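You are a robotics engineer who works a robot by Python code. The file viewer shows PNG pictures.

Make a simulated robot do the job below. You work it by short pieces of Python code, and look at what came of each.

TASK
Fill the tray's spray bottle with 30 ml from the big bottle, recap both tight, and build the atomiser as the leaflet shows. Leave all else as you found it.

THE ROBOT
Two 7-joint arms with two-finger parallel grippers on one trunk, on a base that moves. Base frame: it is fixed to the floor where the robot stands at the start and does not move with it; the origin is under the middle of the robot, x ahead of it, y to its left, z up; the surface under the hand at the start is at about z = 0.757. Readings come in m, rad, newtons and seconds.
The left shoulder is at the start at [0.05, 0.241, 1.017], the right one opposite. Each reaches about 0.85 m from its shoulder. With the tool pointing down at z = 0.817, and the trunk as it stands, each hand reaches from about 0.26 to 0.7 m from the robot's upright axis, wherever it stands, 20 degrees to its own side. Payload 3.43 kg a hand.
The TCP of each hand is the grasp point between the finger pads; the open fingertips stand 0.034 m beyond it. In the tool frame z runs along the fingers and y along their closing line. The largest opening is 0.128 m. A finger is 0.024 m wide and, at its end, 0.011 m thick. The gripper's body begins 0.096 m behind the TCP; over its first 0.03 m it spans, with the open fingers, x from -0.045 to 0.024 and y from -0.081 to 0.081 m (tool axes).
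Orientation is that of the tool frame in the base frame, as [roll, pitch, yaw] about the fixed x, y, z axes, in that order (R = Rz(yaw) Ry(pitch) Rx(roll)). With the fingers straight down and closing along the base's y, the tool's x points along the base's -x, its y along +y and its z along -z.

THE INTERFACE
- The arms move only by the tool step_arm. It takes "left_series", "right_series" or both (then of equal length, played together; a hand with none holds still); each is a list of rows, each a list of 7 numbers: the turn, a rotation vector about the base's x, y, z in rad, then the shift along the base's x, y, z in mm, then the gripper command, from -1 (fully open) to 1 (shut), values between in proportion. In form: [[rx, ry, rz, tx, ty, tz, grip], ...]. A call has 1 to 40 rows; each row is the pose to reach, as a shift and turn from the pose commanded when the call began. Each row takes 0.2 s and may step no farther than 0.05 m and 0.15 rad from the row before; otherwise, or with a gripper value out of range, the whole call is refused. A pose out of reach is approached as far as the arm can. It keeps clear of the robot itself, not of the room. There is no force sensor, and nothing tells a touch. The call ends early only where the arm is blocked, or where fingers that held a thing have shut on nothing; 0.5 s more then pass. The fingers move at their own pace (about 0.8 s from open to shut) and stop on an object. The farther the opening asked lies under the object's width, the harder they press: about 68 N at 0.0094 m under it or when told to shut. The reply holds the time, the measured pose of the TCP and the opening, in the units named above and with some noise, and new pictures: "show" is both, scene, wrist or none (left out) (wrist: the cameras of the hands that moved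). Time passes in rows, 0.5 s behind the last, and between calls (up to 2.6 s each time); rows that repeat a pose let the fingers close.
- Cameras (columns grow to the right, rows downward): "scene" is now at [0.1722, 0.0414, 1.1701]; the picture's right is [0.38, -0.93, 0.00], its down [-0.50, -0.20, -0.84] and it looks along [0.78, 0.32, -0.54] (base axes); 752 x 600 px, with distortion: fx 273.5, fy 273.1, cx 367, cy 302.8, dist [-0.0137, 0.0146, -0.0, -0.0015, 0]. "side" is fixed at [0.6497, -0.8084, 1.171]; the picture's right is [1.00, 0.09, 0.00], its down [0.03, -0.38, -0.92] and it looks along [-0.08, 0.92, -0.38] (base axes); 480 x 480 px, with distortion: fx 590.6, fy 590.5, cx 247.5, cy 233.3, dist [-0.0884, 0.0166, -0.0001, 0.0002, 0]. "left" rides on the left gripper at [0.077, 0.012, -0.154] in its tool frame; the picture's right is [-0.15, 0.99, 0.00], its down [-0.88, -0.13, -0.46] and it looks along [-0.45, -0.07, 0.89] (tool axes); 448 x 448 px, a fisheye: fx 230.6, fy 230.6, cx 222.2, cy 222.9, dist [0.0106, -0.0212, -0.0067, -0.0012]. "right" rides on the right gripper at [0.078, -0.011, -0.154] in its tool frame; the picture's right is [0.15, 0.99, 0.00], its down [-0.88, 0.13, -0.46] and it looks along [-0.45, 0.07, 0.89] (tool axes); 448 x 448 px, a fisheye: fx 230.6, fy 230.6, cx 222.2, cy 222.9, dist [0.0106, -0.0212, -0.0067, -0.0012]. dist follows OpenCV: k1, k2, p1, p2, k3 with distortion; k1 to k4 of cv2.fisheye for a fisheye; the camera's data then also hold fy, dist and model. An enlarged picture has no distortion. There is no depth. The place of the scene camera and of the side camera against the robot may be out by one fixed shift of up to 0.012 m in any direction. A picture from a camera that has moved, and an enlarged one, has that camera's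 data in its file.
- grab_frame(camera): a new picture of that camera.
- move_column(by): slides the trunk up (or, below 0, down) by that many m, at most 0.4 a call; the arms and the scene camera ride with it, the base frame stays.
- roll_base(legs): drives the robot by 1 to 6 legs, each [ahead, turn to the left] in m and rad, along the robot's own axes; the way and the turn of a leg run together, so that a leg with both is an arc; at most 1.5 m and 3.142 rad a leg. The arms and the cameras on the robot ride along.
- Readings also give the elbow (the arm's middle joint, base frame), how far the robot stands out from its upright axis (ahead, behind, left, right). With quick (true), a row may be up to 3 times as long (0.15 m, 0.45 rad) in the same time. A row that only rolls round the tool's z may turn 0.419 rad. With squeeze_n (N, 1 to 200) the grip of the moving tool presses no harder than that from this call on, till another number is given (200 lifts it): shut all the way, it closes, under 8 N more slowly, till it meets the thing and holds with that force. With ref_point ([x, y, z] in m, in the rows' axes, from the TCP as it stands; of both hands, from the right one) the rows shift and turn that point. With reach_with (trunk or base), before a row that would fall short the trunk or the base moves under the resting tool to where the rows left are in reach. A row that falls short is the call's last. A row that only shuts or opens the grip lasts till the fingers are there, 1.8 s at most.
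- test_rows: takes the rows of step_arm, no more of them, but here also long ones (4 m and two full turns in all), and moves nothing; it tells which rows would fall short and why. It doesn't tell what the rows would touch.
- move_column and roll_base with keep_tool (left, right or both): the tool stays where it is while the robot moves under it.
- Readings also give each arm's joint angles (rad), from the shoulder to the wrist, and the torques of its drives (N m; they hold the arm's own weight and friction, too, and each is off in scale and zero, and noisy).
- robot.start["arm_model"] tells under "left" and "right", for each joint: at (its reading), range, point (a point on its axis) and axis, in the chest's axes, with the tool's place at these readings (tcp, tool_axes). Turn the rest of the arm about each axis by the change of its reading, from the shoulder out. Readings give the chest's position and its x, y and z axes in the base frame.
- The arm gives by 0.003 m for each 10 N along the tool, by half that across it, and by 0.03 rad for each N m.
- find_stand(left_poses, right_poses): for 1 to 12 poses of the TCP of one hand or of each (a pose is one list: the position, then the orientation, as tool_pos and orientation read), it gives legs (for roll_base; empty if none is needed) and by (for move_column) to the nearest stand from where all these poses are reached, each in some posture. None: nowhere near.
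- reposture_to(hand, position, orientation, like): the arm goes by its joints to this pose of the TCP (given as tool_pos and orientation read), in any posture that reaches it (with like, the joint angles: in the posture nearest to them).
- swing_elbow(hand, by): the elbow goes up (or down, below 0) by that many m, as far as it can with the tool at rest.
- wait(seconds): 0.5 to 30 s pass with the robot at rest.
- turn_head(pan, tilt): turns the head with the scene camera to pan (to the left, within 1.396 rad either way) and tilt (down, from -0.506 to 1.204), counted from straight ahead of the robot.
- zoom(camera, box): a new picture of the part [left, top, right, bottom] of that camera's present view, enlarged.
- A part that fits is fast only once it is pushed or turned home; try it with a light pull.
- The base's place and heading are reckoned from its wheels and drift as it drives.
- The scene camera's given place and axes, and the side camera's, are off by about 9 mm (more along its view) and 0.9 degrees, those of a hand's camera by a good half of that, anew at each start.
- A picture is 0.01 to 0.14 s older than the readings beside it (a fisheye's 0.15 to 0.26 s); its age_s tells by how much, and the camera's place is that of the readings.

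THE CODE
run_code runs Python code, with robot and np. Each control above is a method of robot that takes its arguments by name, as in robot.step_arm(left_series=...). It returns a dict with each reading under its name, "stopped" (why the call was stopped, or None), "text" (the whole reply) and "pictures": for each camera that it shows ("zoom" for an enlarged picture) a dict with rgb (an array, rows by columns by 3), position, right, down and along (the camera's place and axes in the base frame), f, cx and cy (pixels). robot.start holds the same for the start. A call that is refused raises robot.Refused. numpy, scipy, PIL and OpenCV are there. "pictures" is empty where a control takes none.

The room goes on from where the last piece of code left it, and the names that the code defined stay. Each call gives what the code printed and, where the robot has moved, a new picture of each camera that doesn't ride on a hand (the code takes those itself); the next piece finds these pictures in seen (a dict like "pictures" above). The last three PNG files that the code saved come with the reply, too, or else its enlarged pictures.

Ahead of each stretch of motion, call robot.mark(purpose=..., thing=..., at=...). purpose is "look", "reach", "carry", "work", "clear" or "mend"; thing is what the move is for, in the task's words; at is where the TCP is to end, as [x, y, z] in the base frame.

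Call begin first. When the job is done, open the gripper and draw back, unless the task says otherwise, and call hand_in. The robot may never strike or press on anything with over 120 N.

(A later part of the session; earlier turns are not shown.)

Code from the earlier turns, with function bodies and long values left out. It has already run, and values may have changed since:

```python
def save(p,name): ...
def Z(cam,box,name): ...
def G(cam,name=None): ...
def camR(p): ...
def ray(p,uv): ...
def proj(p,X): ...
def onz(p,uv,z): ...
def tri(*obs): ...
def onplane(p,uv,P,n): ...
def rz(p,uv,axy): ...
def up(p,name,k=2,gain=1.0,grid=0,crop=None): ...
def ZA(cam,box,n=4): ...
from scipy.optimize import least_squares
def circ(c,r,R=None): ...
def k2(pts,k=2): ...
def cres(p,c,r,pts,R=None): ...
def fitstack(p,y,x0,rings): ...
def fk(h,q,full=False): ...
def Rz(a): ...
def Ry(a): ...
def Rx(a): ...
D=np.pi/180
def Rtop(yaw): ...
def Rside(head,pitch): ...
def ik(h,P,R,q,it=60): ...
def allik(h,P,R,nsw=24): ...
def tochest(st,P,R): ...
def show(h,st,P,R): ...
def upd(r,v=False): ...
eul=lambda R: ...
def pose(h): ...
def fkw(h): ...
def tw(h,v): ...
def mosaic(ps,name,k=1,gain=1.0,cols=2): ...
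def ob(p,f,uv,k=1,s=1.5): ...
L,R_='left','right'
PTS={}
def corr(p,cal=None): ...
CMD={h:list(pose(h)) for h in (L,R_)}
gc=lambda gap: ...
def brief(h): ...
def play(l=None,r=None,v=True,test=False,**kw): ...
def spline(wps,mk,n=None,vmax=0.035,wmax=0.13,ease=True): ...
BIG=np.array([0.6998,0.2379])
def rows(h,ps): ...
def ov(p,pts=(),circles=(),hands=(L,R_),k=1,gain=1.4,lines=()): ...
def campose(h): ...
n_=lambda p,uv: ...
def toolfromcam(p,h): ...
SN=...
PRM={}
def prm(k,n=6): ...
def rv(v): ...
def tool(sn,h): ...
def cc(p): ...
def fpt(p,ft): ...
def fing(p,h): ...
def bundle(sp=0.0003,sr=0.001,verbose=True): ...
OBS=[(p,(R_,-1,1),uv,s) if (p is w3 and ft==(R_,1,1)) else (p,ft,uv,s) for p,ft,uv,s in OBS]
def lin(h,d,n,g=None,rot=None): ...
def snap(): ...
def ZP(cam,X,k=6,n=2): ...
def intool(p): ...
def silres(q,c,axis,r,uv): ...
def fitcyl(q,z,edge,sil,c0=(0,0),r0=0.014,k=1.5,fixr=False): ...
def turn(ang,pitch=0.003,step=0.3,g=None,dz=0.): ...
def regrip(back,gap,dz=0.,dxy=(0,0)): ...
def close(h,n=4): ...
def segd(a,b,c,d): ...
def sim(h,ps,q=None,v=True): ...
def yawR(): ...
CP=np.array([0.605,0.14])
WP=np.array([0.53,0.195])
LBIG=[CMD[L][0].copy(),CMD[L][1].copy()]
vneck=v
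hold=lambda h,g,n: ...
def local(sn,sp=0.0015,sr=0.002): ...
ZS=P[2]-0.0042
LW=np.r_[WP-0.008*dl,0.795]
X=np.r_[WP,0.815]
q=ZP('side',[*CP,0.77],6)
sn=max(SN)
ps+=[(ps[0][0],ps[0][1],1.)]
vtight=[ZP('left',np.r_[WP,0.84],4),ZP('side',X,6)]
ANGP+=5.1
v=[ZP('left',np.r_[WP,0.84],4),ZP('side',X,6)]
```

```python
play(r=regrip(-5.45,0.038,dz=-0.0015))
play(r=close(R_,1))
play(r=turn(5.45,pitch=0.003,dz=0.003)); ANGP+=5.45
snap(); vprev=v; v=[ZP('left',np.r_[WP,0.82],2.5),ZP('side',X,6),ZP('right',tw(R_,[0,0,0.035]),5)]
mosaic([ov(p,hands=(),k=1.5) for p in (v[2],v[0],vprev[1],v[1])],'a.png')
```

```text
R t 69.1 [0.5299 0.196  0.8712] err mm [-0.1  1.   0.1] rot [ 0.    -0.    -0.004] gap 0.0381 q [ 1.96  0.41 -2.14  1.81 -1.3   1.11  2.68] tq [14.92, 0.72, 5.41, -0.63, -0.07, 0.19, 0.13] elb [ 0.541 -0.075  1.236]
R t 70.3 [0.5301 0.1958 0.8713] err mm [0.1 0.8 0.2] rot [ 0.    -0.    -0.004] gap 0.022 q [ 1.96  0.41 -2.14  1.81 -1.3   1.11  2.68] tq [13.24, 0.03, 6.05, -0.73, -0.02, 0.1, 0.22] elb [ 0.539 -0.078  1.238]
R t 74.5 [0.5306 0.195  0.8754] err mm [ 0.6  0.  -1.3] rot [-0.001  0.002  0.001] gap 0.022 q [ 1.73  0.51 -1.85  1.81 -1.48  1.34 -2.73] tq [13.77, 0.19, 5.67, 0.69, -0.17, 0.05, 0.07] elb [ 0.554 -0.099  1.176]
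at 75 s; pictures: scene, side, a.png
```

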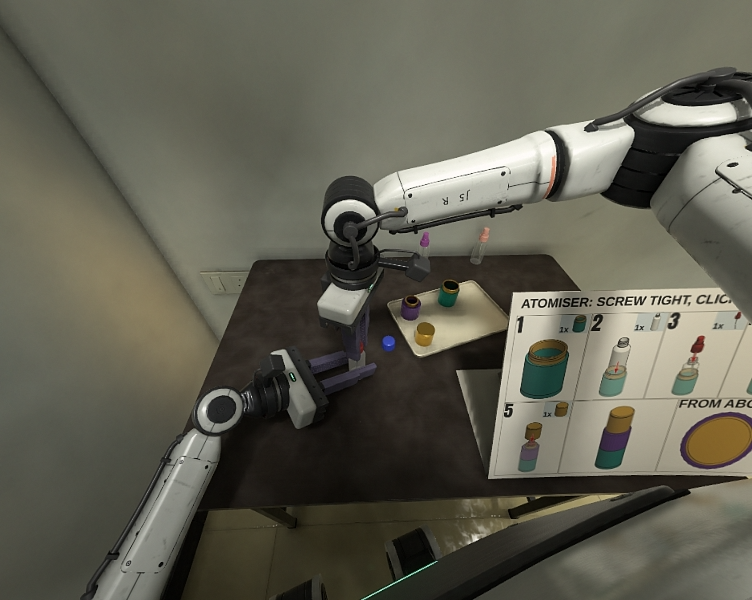

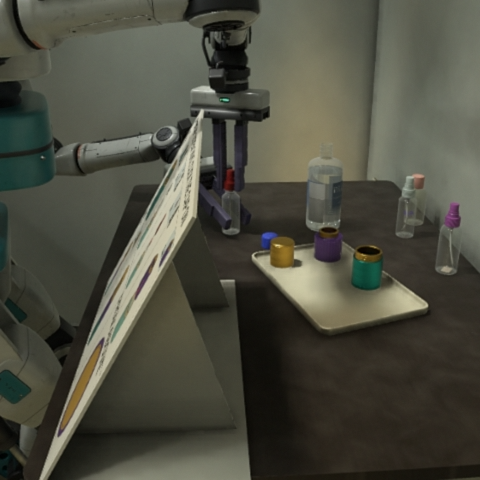

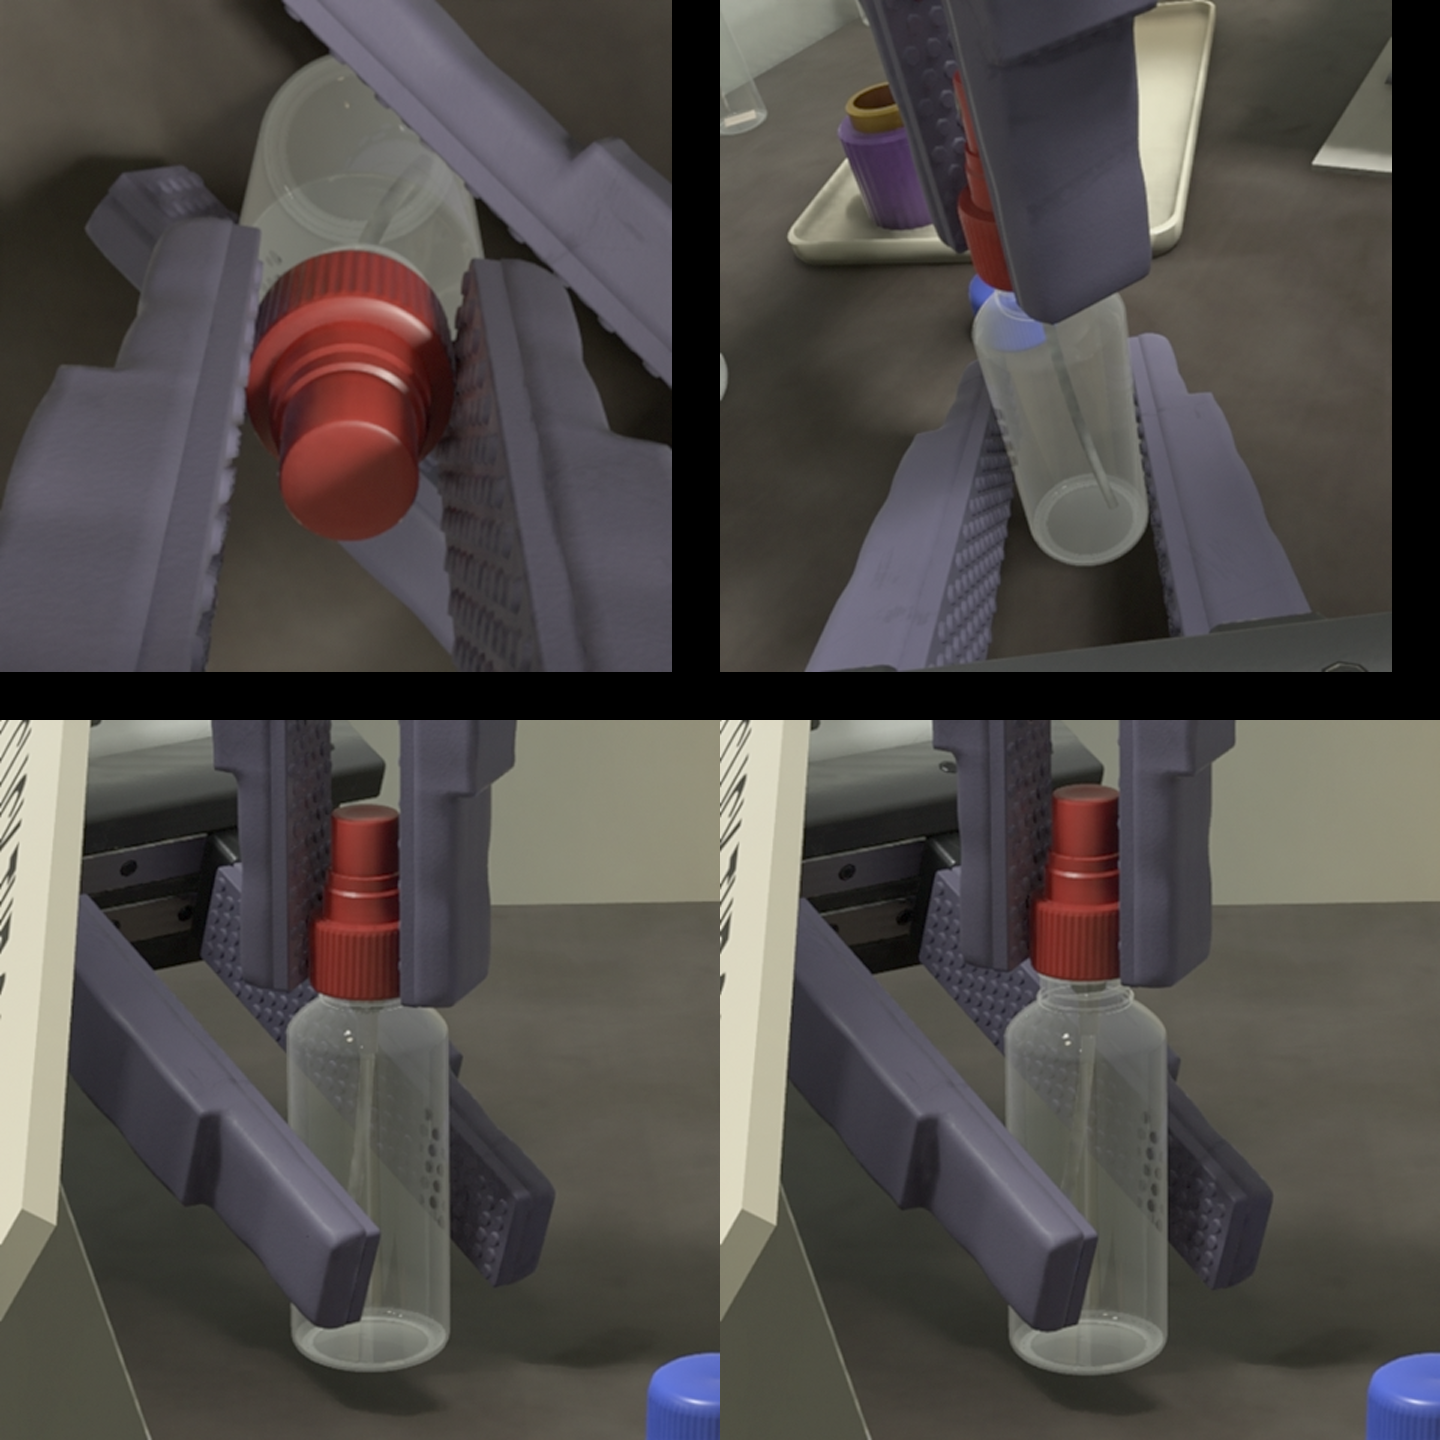

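```python
RPUMP=[CMD[R_][0].copy(),CMD[R_][1].copy()]; YP=yawR(); print(YP)
P=CMD[R_][0]
robot.mark(purpose='carry',thing="spray bottle's pump",at=[0.66,0.12,1.0])
m=spline([[*P,YP,1],[*(P+[0,0,.014]),YP,1],[*(P+[.001,0,.03]),YP,1],[*(P+[.004,0,.05]),YP,1],[*(P+[.0085,0,.072]),YP,1],[*(P+[.009,0,.092]),YP,1]],Rtop,vmax=0.012)
play(r=m)
snap(); v=[ZP('left',np.r_[WP,0.865],2.5),ZP('side',np.r_[WP,0.88],6),ZP('left',np.r_[WP,0.84],6),ZP('side',np.r_[WP,0.805],6)]
vout=v
mosaic([ov(p,hands=(),k=1.5) for p in v],'a.png')
```

```text
75.12678732195276
R t 76.9 [0.5377 0.1945 0.9682] err mm [-1.3 -0.5 -0.5] rot [ 0.001  0.001 -0.001] gap 0.022 q [ 1.88  0.52 -1.75  1.77 -1.31  1.5  -2.79] tq [14.1, -0.57, 6.61, -1.25, -0.06, 0.13, 0.22] elb [ 0.547 -0.105  1.217]
at 77 s; pictures: scene, side, a.png
```

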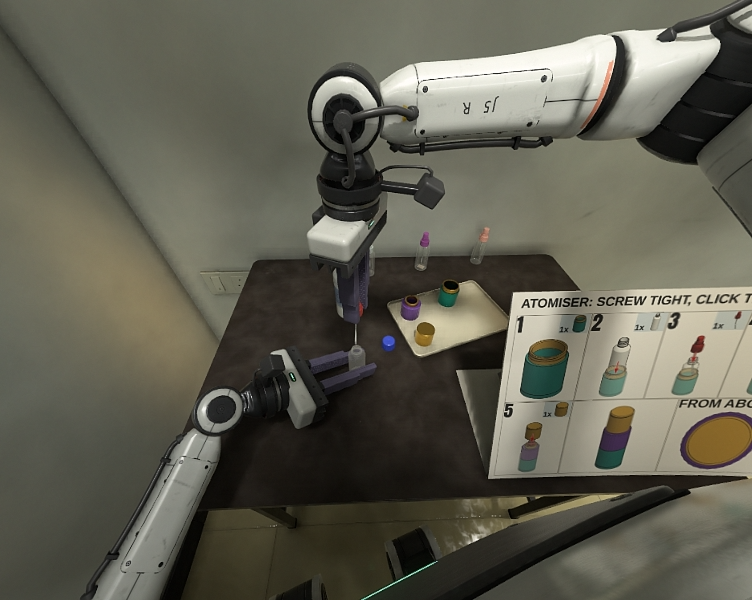

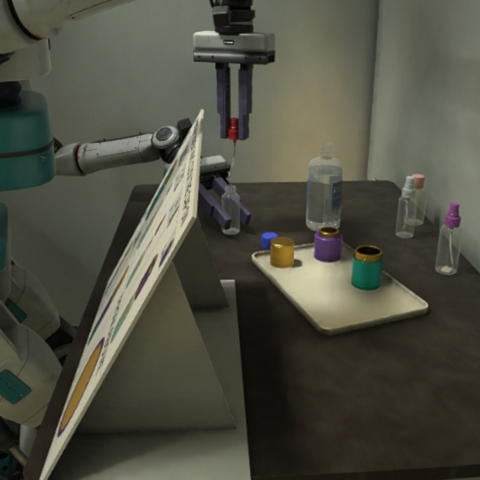

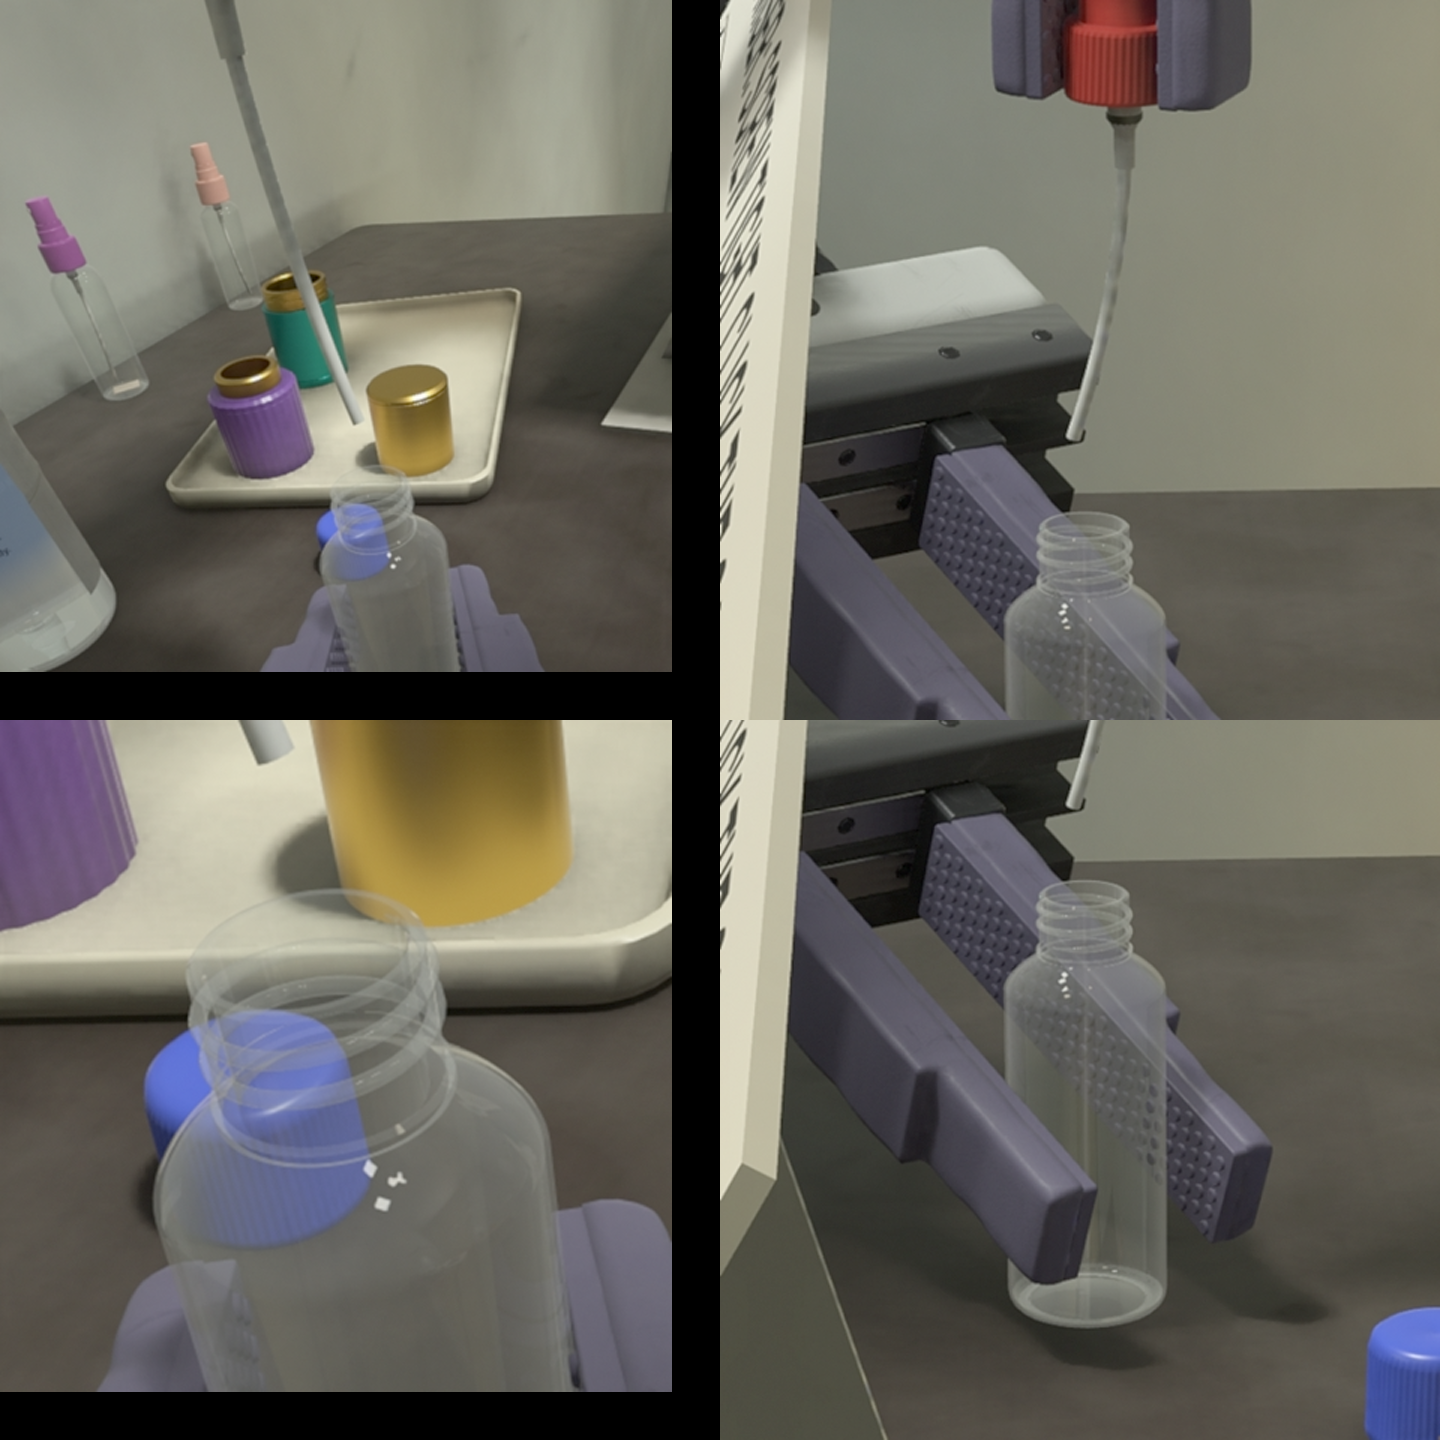

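```python
q=cc(vneck[0]); BX=(0.6994,0.2376)
print([rz(q,k2(uv),BX) for uv in [(485,406),(411,405),(559,407),(420,405),(550,407),(405,573),(553,575),(600,586),(640,610),(668,640),(681,680),(680,722),(677,720),(467,718)]])
print('lip',tri((q,k2((485,406))),(cc(vneck[1]),k2((1381-960,285))),(cc(vneck[2]),(416,246))))
q=cc(vout[3]); 
M,e=tri((q,k2((1084-720,894-720),1.5)),(cc(vout[2]),k2((308,948-720),1.5))); print('mouth',M,e)
print([rz(q,k2((u-720,v_-720),1.5),M[:2]) for u,v_ in [(1039,894),(1130,894),(1005,1000),(1165,1000),(1008,1295),(1167,1295)]])
TIP,e=tri((cc(vout[1]),k2((1074-720,439),1.5)),(cc(vout[0]),k2((357,422),1.5))); print('tube tip',TIP,e,TIP-CMD[R_][0]); TIPO=TIP-CMD[R_][0]
```

```text
[(0.0, 917.4), (-11.1, 917.3), (11.1, 917.6), (-9.7, 917.3), (9.8, 917.6), (-10.9, 891.2), (11.5, 891.6), (18.7, 890.1), (24.9, 886.5), (29.4, 881.9), (31.7, 875.7), (31.9, 869.1), (31.5, 869.4), (-0.4, 868.6)]
lip (array([0.6994, 0.2386, 0.9169]), [0.0003, 0.0009, 0.0012])
mouth [0.5293 0.1956 0.846 ] [0.0005, 0.0005]
[(-9.4, 845.8), (8.8, 845.5), (-16.7, 823.5), (15.6, 823.0), (-17.4, 759.2), (15.5, 758.6)]
tube tip [0.5268 0.1983 0.8629] [0.0, 0.0] [-0.0122  0.0033 -0.1059]
at 77 s; pictures: none, as the robot has not moved
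```

```python
hh=np.arange(1.25,160,0.5); rr=np.interp(hh,[1,3,8,117,124.5,129,132.3,134.3,135,160],[24,29,31,31,28.9,24.5,18.5,11,9.8,9.8])
def seg(r,u):
    u=np.clip(u/r,-1,1); return r*r*(np.arccos(u)-u*np.sqrt(1-u*u))
def Vhold(th,head=0.):
    t=th*D; u=9.8-(160-hh)/np.tan(t)-head/np.sin(t); return seg(rr,u).sum()*0.5/1000
V0=(np.pi*rr**2*(hh<111.9)).sum()*0.5/1000; print('V0',V0,'cap',(np.pi*rr**2).sum()*.5/1000)
print([(t,round(V0-Vhold(t),1)) for t in range(62,82,1)]); print('ml per mm head',Vhold(74,1)-Vhold(74))
PHT=-115.; PHH=-50.
LIPT=Rside(-45,20).T@np.array([0,0,0.917-0.827]); AXT=Rside(-45,20).T@np.array([0,0,1.])
def pourR(th,phh=None):
    u=np.array([np.cos(PHT*D),np.sin(PHT*D),0]); return rv(np.cross([0,0,1.],u)*th*D)@Rside(PHH if phh is None else phh,20)
def lipoff(R,r=0.0098):
    a=R@AXT; u=np.array([np.cos(PHT*D),np.sin(PHT*D),0]); w=np.cross(np.cross([0,0,1.],u),a); w/=np.linalg.norm(w); return R@LIPT+r*w
def pourpose(th,lip):
    R=pourR(th); return np.array(lip)-lipoff(R),R,1.
BOX=np.array([[x,y,z] for x in(-.047,.026) for y in(-.083,.083) for z in(-.096,-.16)]+[[x,y,z] for x in(-.013,.013) for y in(-.05,.05) for z in(.034,0,-.09)]+[[x,y,z] for x in (.06,.11) for y in(-.015,.04) for z in(-.14,-.19)])
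for th in (30,45,55,62,68,74,80):
    P,R,_=pourpose(th,M+[0,0,0.006]); a=R@AXT; bot=P+R@LIPT-0.16*a
    print(th,P,'hand low',round((P+BOX@R.T)[:,2].min()-0.757,3),'bottle low',round(bot[2]-0.032*np.sin(th*D)-0.757,3))
q=sim(L,[(LBIG[0],LBIG[1],1)])
for th in (10,30,50,65,80): q=sim(L,[pourpose(th,M+[0,0,0.006+(70-min(th,70))*0.0015])],q)
```

```text
V0 332.5503254676807 cap 392.8900672329263
[(62, np.float64(-34.1)), (63, np.float64(-31.5)), (64, np.float64(-28.6)), (65, np.float64(-25.5)), (66, np.float64(-22.1)), (67, np.float64(-18.4)), (68, np.float64(-14.3)), (69, np.float64(-9.8)), (70, np.float64(-4.9)), (71, np.float64(0.6)), (72, np.float64(6.8)), (73, np.float64(13.6)), (74, np.float64(21.4)), (75, np.float64(30.2)), (76, np.float64(40.2)), (77, np.float64(51.1)), (78, np.float64(62.7)), (79, np.float64(74.8)), (80, np.float64(87.3)), (81, np.float64(100.1))]
ml per mm head 6.120470327090345
30 [0.5519 0.244  0.779 ] hand low -0.027 bottle low -0.055
45 [0.5591 0.2595 0.7953] hand low -0.019 bottle low -0.034
55 [0.5628 0.2675 0.8084] hand low -0.009 bottle low -0.015
62 [0.5648 0.2718 0.8184] hand low -0.0 bottle low 0.0
68 [0.5661 0.2745 0.8274] hand low 0.009 bottle low 0.014
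74 [0.567  0.2764 0.8366] hand low 0.018 bottle low 0.03
80 [0.5674 0.2774 0.846 ] hand low 0.029 bottle low 0.045
sim [ 0.67 -0.11 -0.45  0.98  1.24 -0.88  1.97] elbow [0.243 0.388 0.908] leaflet clearance 0.366 err 0.0
sim [ 0.29  0.18 -0.56  1.85  0.99 -1.01  2.31] elbow [0.113 0.425 0.848] leaflet clearance 0.357 err 0.0
sim [ 0.32  0.23 -0.64  1.88  0.77 -0.98  2.21] elbow [0.114 0.441 0.854] leaflet clearance 0.349 err 0.0001
sim [ 0.33  0.26 -0.72  1.91  0.48 -0.95  2.15] elbow [0.113 0.448 0.856] leaflet clearance 0.335 err 0.0
sim [ 0.32  0.26 -0.78  1.93  0.24 -0.93  2.1 ] elbow [0.109 0.446 0.854] leaflet clearance 0.322 err 0.0
sim [ 0.32  0.25 -0.85  1.97 -0.   -0.95  2.05] elbow [0.11  0.442 0.853] leaflet clearance 0.305 err 0.0001
at 77 s; pictures: none, as the robot has not moved
```

```python
LWc=[CMD[L][0].copy(),CMD[L][1].copy()]
PARK=np.array([0.665,0.11,1.0])
r4=spline([[*CMD[R_][0],YP,1],[*PARK,55,1]],Rtop,vmax=0.025)
P=CMD[L][0]+[0,0,-0.0012]; g=gc(.07); gl=gc(.092)
l4=[(P,CMD[L][1],1.)]+[(P,CMD[L][1],g)]*4+spline([[*P,-50,20,g],[0.484,0.256,0.807,-50,20,g],[0.54,0.32,0.825,-48,20,gc(.08)],[0.635,0.305,0.83,-45,20,gl],[0.7003,0.2386,0.83,-45,20,gc(.085)]],Rside,vmax=0.03)
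play(l4,r4,test=True)
robot.mark(purpose='reach',thing='big bottle',at=[0.7003,0.2386,0.83])
play(l4,r4)
play(l=close(L,1),squeeze_n=35)
snap(); v=[ZP('side',np.r_[WP,0.805],6,4),ZP('scene',np.r_[WP,0.82],6),ZP('right',np.r_[WP,0.81],6),ZP('left',[*BIG,0.905],4)]
vemp=v
mosaic([ov(v[0],circles=[(M,.009)],hands=(),k=1.5),ov(v[1],circles=[(M,.009)],hands=()),ov(v[2],circles=[(M,.009)],hands=(),k=1.5),ov(v[3],circles=[([0.6994,0.2383,0.917],.011)],hands=(),k=1.5)],'a.png')
```

```text
every row is in reach
L t 81.4 [0.6985 0.2372 0.8318] err mm [-1.8 -1.4  1.8] rot [-0.002 -0.004 -0.003] gap 0.0843 q [ 0.68 -0.1  -0.46  0.99  1.26 -0.88  1.98] tq [13.97, -3.57, 1.69, 7.05, 0.57, 0.5, -0.02] elb [0.242 0.39  0.909]
R t 81.4 [0.6654 0.1091 0.9992] err mm [ 0.4 -0.9 -0.8] rot [-0.001  0.004  0.003] gap 0.022 q [ 1.92  0.7  -1.78  1.48 -1.31  1.61 -2.9 ] tq [13.96, -1.08, 6.53, -0.69, 0.0, 0.05, 0.17] elb [ 0.539 -0.16   1.215]
L t 82.7 [0.7022 0.2366 0.831 ] err mm [ 1.9 -2.   1. ] rot [-0.002  0.003 -0.004] gap 0.0644 q [ 0.68 -0.1  -0.47  0.99  1.26 -0.88  1.99] tq [13.87, -5.28, 1.66, 7.05, 0.73, 0.33, 0.0] elb [0.242 0.395 0.905]
at 83 s; pictures: scene, side, a.png
```

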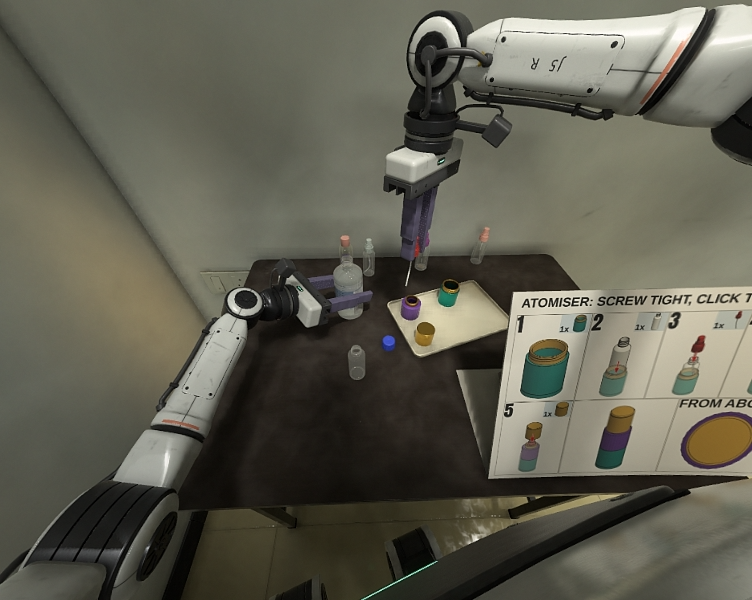

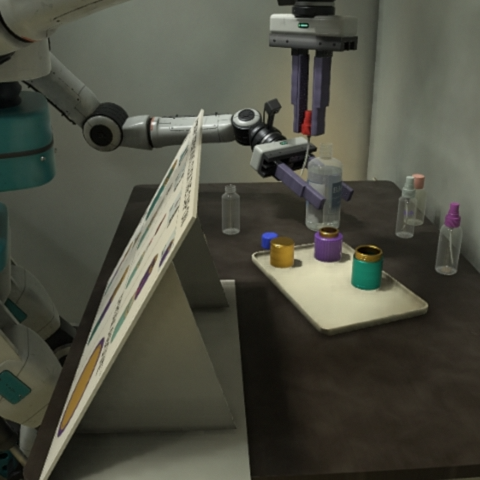

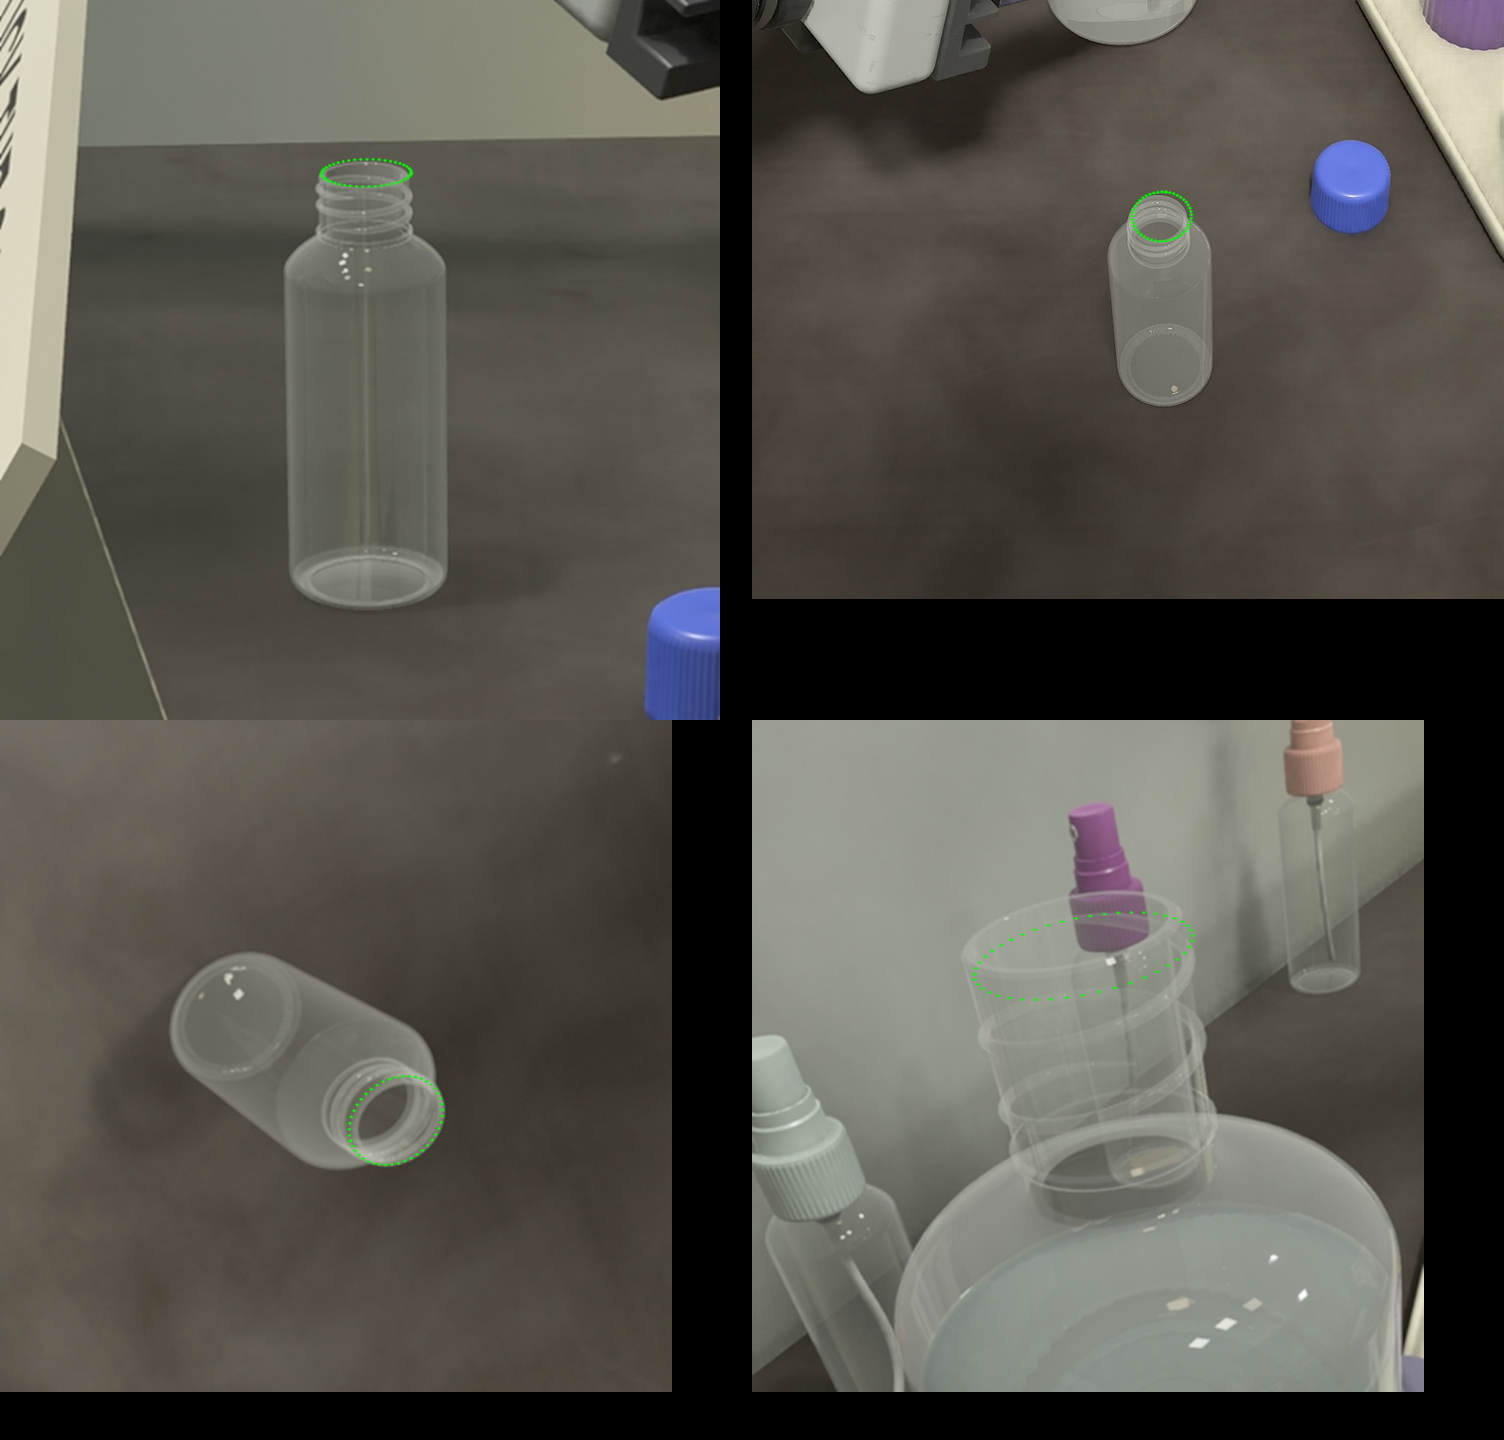

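```python
def frame(a):
    a=np.array(a)/np.linalg.norm(a); x=np.cross([0.3,0.9,0.1],a); x/=np.linalg.norm(x); return np.c_[x,np.cross(a,x),a]
def fitc(obs,c0,r,axis,prior=0.01):
    F=frame(axis)
    f=lambda w:np.concatenate([cres(q,w-1,r,pts,F) for q,pts in obs]+[(w-1-c0)/prior])
    s=least_squares(f,np.array(c0)+1,diff_step=1e-5); return s.x-1,round(float(np.sqrt(np.mean(s.fun**2))),2)
LIP0=Rside(-45,20).T@(np.array([0.6994,0.2383,0.917])-CMD[L][0])
LIPT,e=fitc([(intool(v[3]),k2([(962-752,953-720),(1181-752,912-720),(1120-752,890-720),(1030-752,977-720),(1000-752,918-720),(1140-752,952-720)],1.5))],LIP0,0.0111,AXT,0.001); print(LIP0,LIPT,e)
M,e=tri((cc(v[0]),k2((365,176),1.5)),(cc(v[1]),(1161-752,219))); print(M,e)
LBIG=[CMD[L][0].copy(),CMD[L][1].copy()]
UT=np.array([np.cos(PHT*D),np.sin(PHT*D),0])
lip=M-0.003*UT+[0,0,0.014]
Pe=pourpose(65,lip)[0]; P=CMD[L][0]
mk=lambda th,phh:pourR(th,phh)
l5=spline([[*P,0,-45,1],[*(P+[-.005,.003,.028]),2,-45,1],[0.63,0.282,0.868,28,-48,1],[0.582,0.285,0.856,52,-50,1],[*Pe,65,-50,1]],mk,vmax=0.016,wmax=0.06)
print(len(l5),min((P+BOX@R.T)[:,2].min() for P,R,g in l5)-0.757)
play(l5,test=True)
robot.mark(purpose='carry',thing='big bottle',at=[*Pe])
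play(l5)
def lookpour(th,lip,name='a.png'):
    snap(); X=M+[0,0,0.005]
    v=[ZP('side',np.r_[WP,0.815],6,2),ZP('scene',X,6),ZP('right',X,6),ZP('left',X,4)]
    P,R,_=pourpose(th,lip); C=[(P+R@LIPT,.0111,frame(R@AXT))]
    mosaic([ov(v[0],hands=(),k=1.5,gain=1.3),ov(v[1],hands=(),gain=1.3,k=2)[240:960,376:1128],ov(v[2],hands=(),k=1.5,gain=1.3),ov(v[3],hands=(),k=1.5,gain=1.3)],name)
    return v
v=lookpour(65,lip)
```

```text
[ 0.0816  0.0008 -0.0302] [ 0.082   0.0003 -0.0306] 0.53
[0.5289 0.1957 0.8451] [0.0002, 0.0002]
25 0.012251169291212283
every row is in reach
L t 88.1 [0.5656 0.2738 0.8318] err mm [-0.5  0.1  0.9] rot [ 0.002 -0.001  0.001] gap 0.0643 q [ 0.35  0.28 -0.81  1.93  0.24 -0.92  2.14] tq [10.18, -3.08, 4.1, 7.84, -0.49, 1.73, -0.09] elb [0.112 0.454 0.858]
at 89 s; pictures: scene, side, a.png
```

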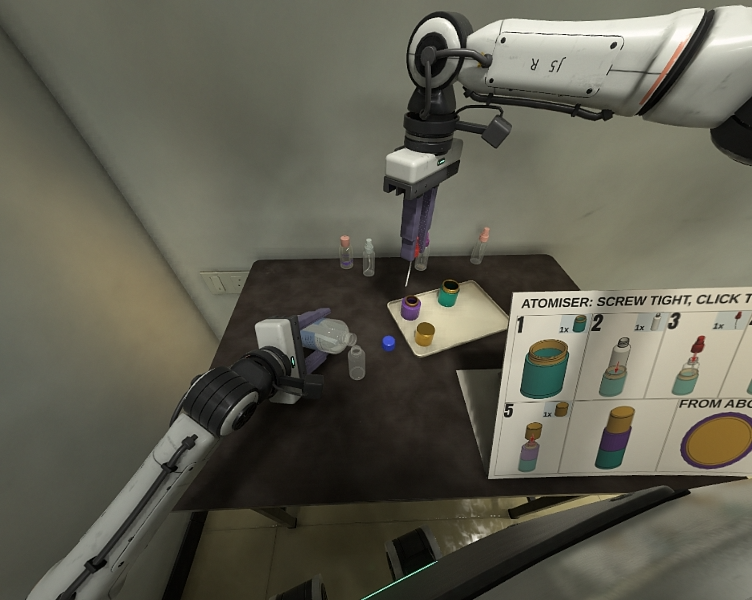

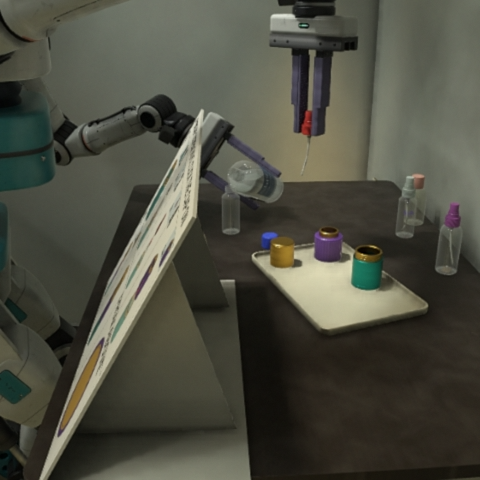

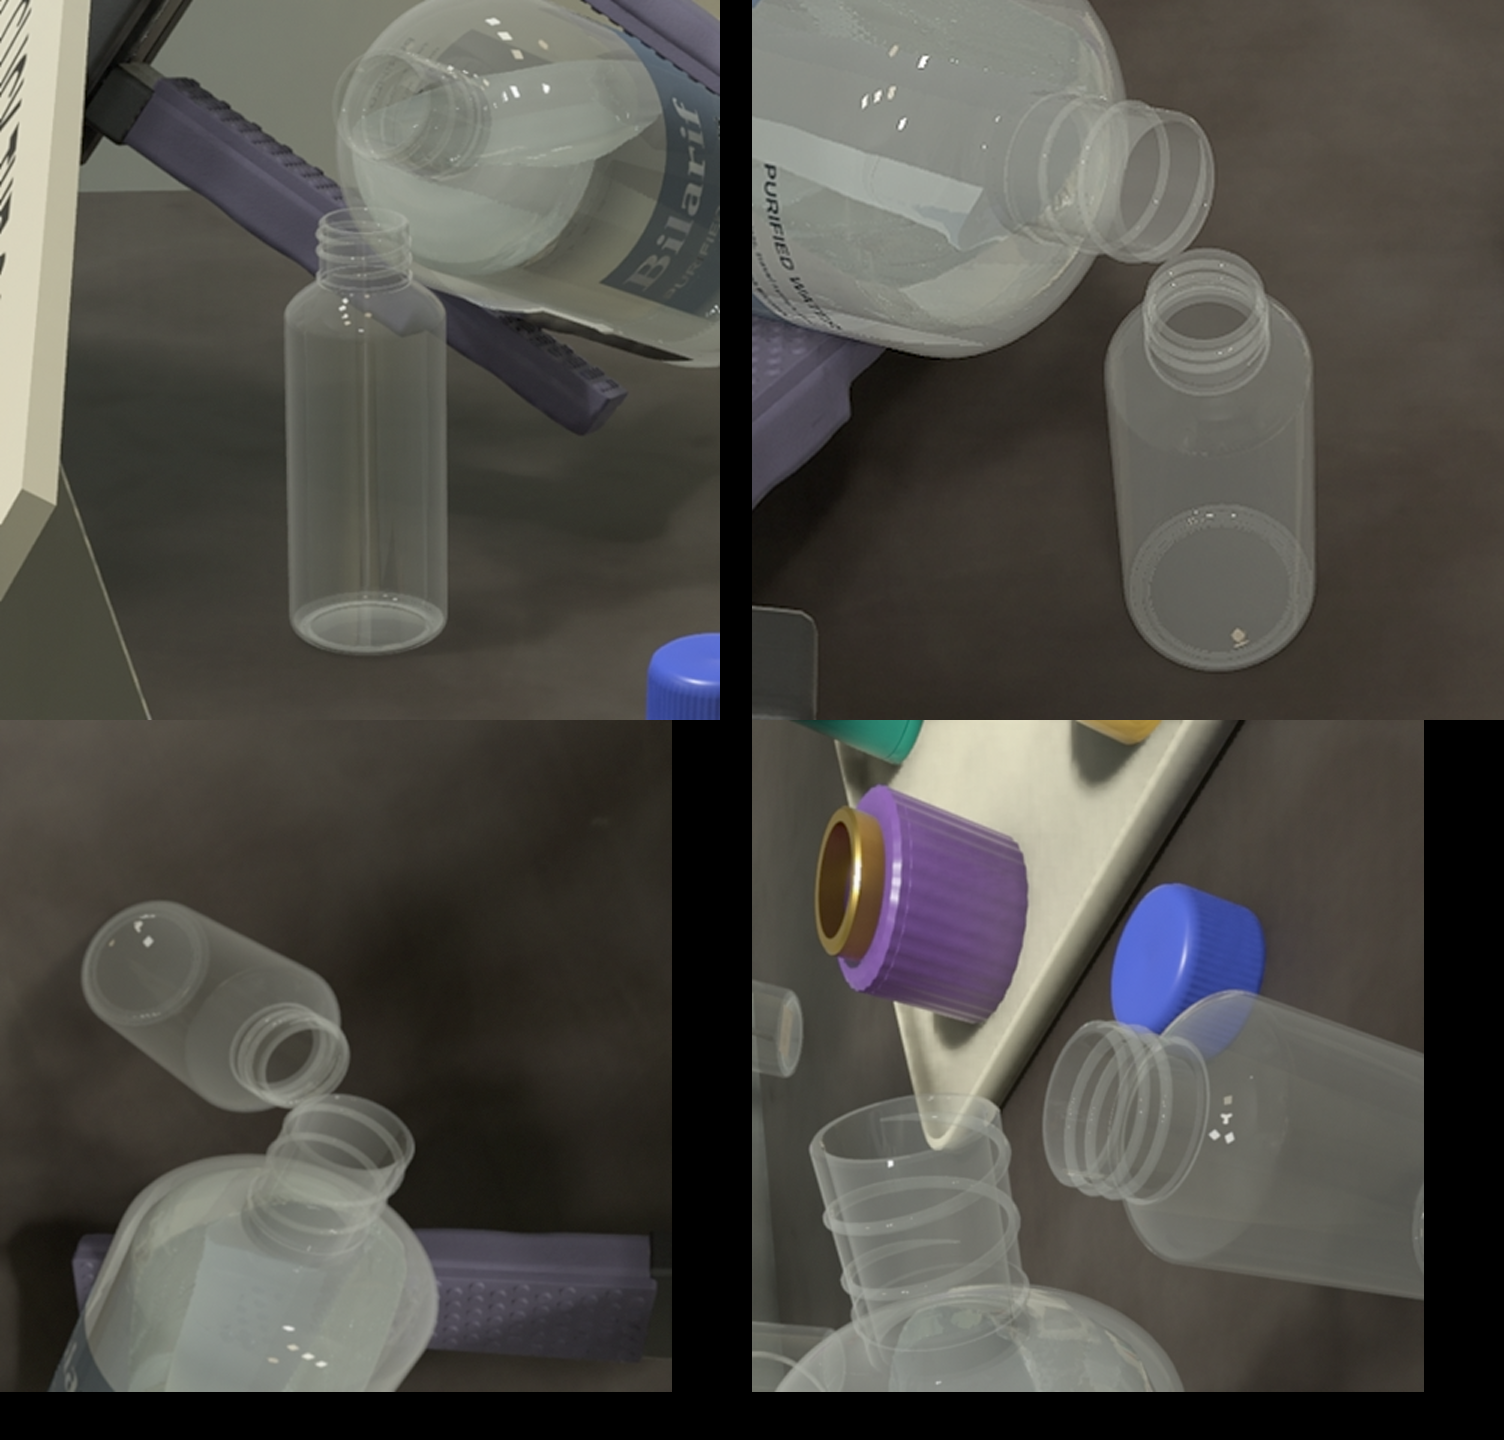

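```python
P,R,_=pourpose(65,lip); c0=P+R@LIPT
o1=(cc(v[0]),k2([(332,103),(376,51),(378,160)],1.5)); o2=(cc(v[1]),k2([(x-376,y+240) for x,y in [(1215,172),(1170,108),(1155,260),(1195,232)]],2))
c,e=fitc([o1,o2],c0,.0111,R@AXT); print(c,c-c0,e)
print('mouth',tri((cc(v[0]),k2((365,221),1.5)),(cc(v[1]),k2((1207-376,296+240)))))
Mt,e=fitc([(intool(v[3]),k2([(1043-752,1125-720),(1100-752,1021-720),(1068-752,1186-720),(1062-752,1055-720)],1.5))],R.T@(M-P),.009,R.T@[0,0,1.],.001); print('mouth by left cam',P+R@Mt,'hand err',M-(P+R@Mt),e)
print(fitc([(intool(v[3]),k2([(810-752,1150-720),(1000-752,1110-720),(900-752,1098-720),(900-752,1162-720)],1.5))],LIPT,.0111,AXT,.001),LIPT)
C=[(c,.0111,frame(R@AXT)),(M,.009)]; lp=lip+c-c0
mosaic([ov(v[0],[lp],C,hands=(),k=1.5,gain=1.3),ov(v[1],[lp],C,hands=(),gain=1.3,k=2)[240:960,376:1128],ov(v[2],[lp],C,hands=(),k=1.5,gain=1.3),ov(v[3],[lp],C,hands=(),k=1.5,gain=1.3)],'a.png')
```

```text
[0.5322 0.2025 0.8679] [ 0.0003  0.0004 -0.0001] 0.96
mouth (array([0.5289, 0.1963, 0.8451]), [0.0, 0.0])
mouth by left cam [0.5292 0.1966 0.8449] hand err [-0.0003 -0.0009  0.0002] 0.49
(array([ 0.082 ,  0.0002, -0.0309]), 0.24) [ 0.082   0.0003 -0.0306]
at 89 s; pictures: a.png
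```

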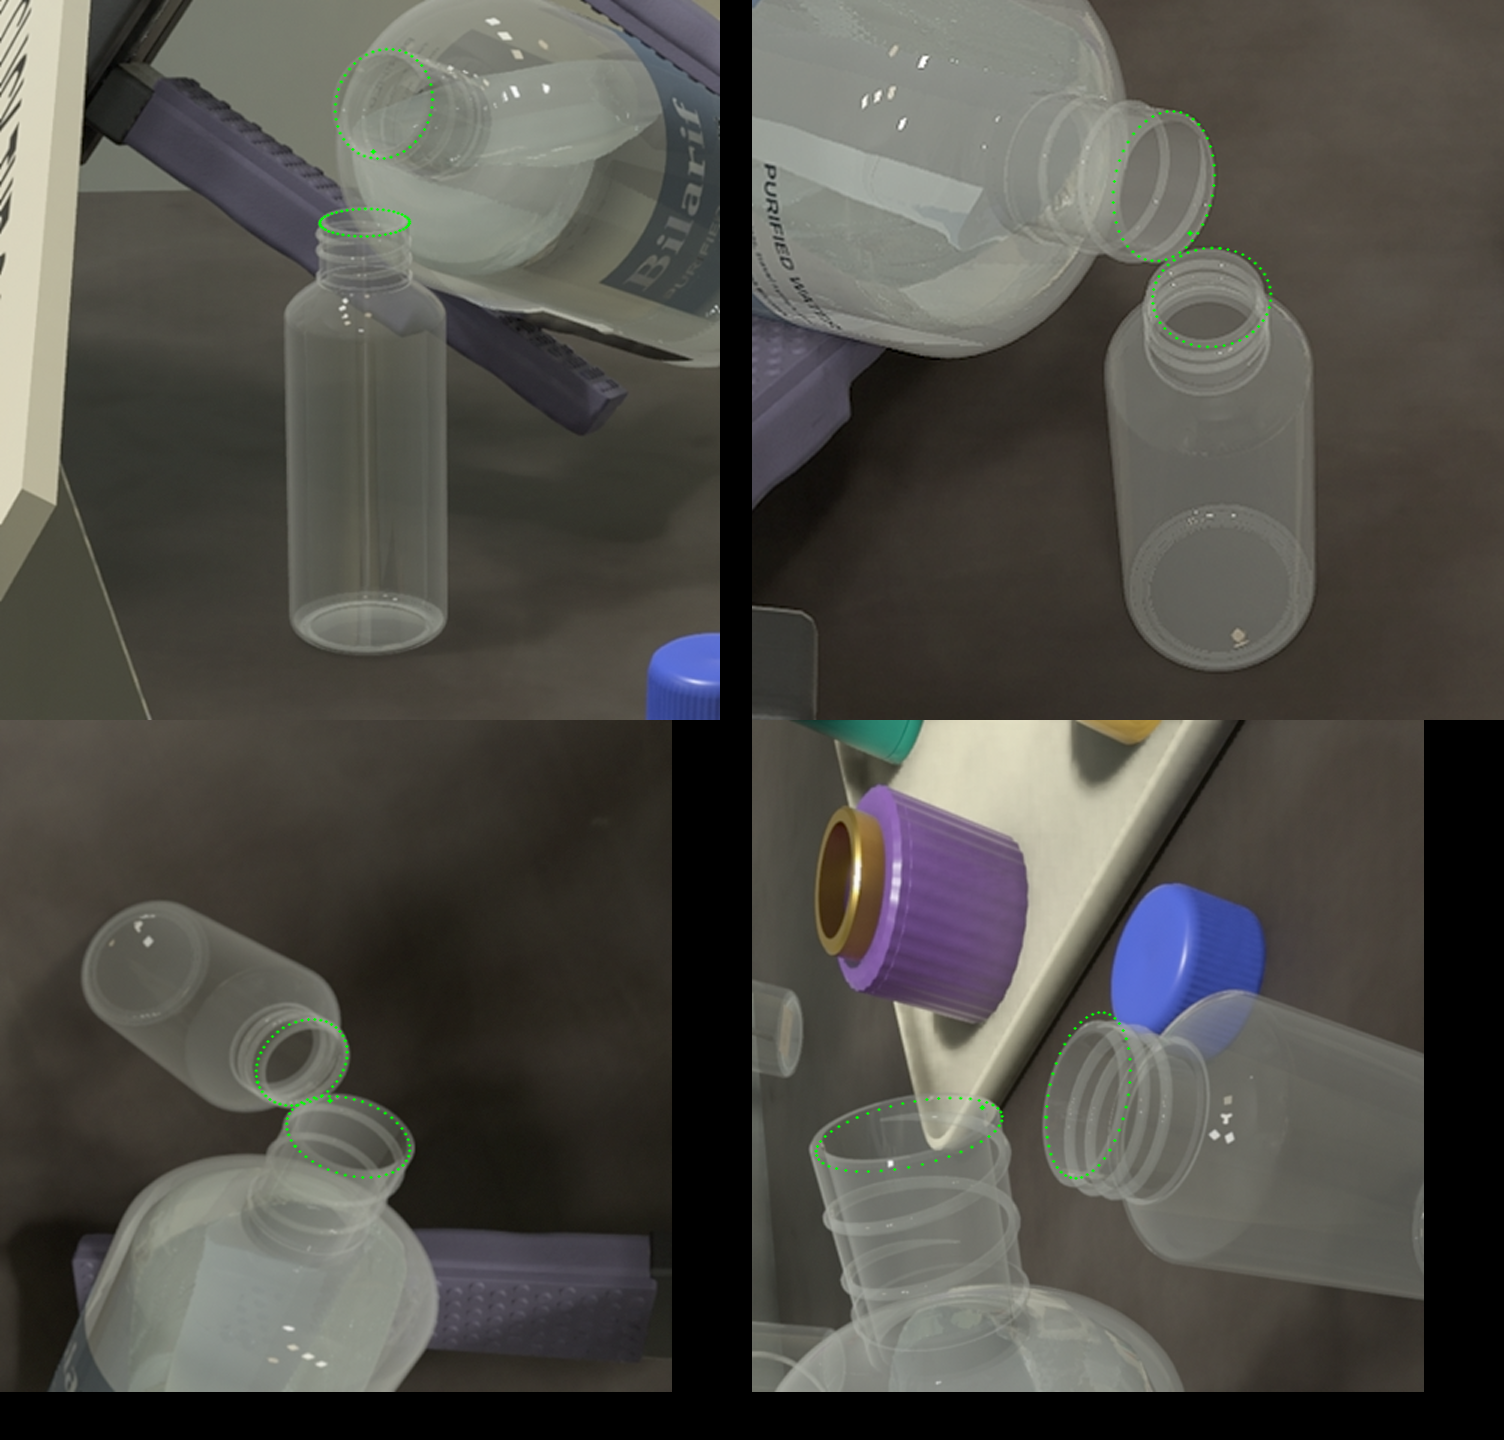

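```python
M=np.array([0.5289,0.1961,0.8451])
TH_=65.; LP=lip.copy()
def tilt(th,lip=None,n=None,extra=0):
    global TH_,LP
    lip=LP if lip is None else np.array(lip); n=n or max(1,int(np.ceil(abs(th-TH_)/1.0)))
    ps=[pourpose(TH_+(th-TH_)*t,LP+(lip-LP)*min(1,1.4*t)) for t in np.arange(1,n+1)/n]; ps+=[ps[-1]]*extra
    play(ps); TH_=th; LP=lip
lip=M-0.0024*UT+[0,0,0.0072]
robot.mark(purpose='work',thing='pour from the big bottle into the spray bottle',at=[*pourpose(75,lip)[0]])
tilt(71,lip,n=8)
v=lookpour(TH_,LP)
```

```text
L t 90.5 [0.5669 0.277  0.8342] err mm [0.  1.1 1.2] rot [-0.004  0.004  0.002] gap 0.0643 q [ 0.34  0.28 -0.83  1.94  0.14 -0.92  2.12] tq [10.03, -3.19, 3.89, 8.21, -0.64, 1.71, -0.08] elb [0.11  0.448 0.857]
at 91 s; pictures: scene, side, a.png
```

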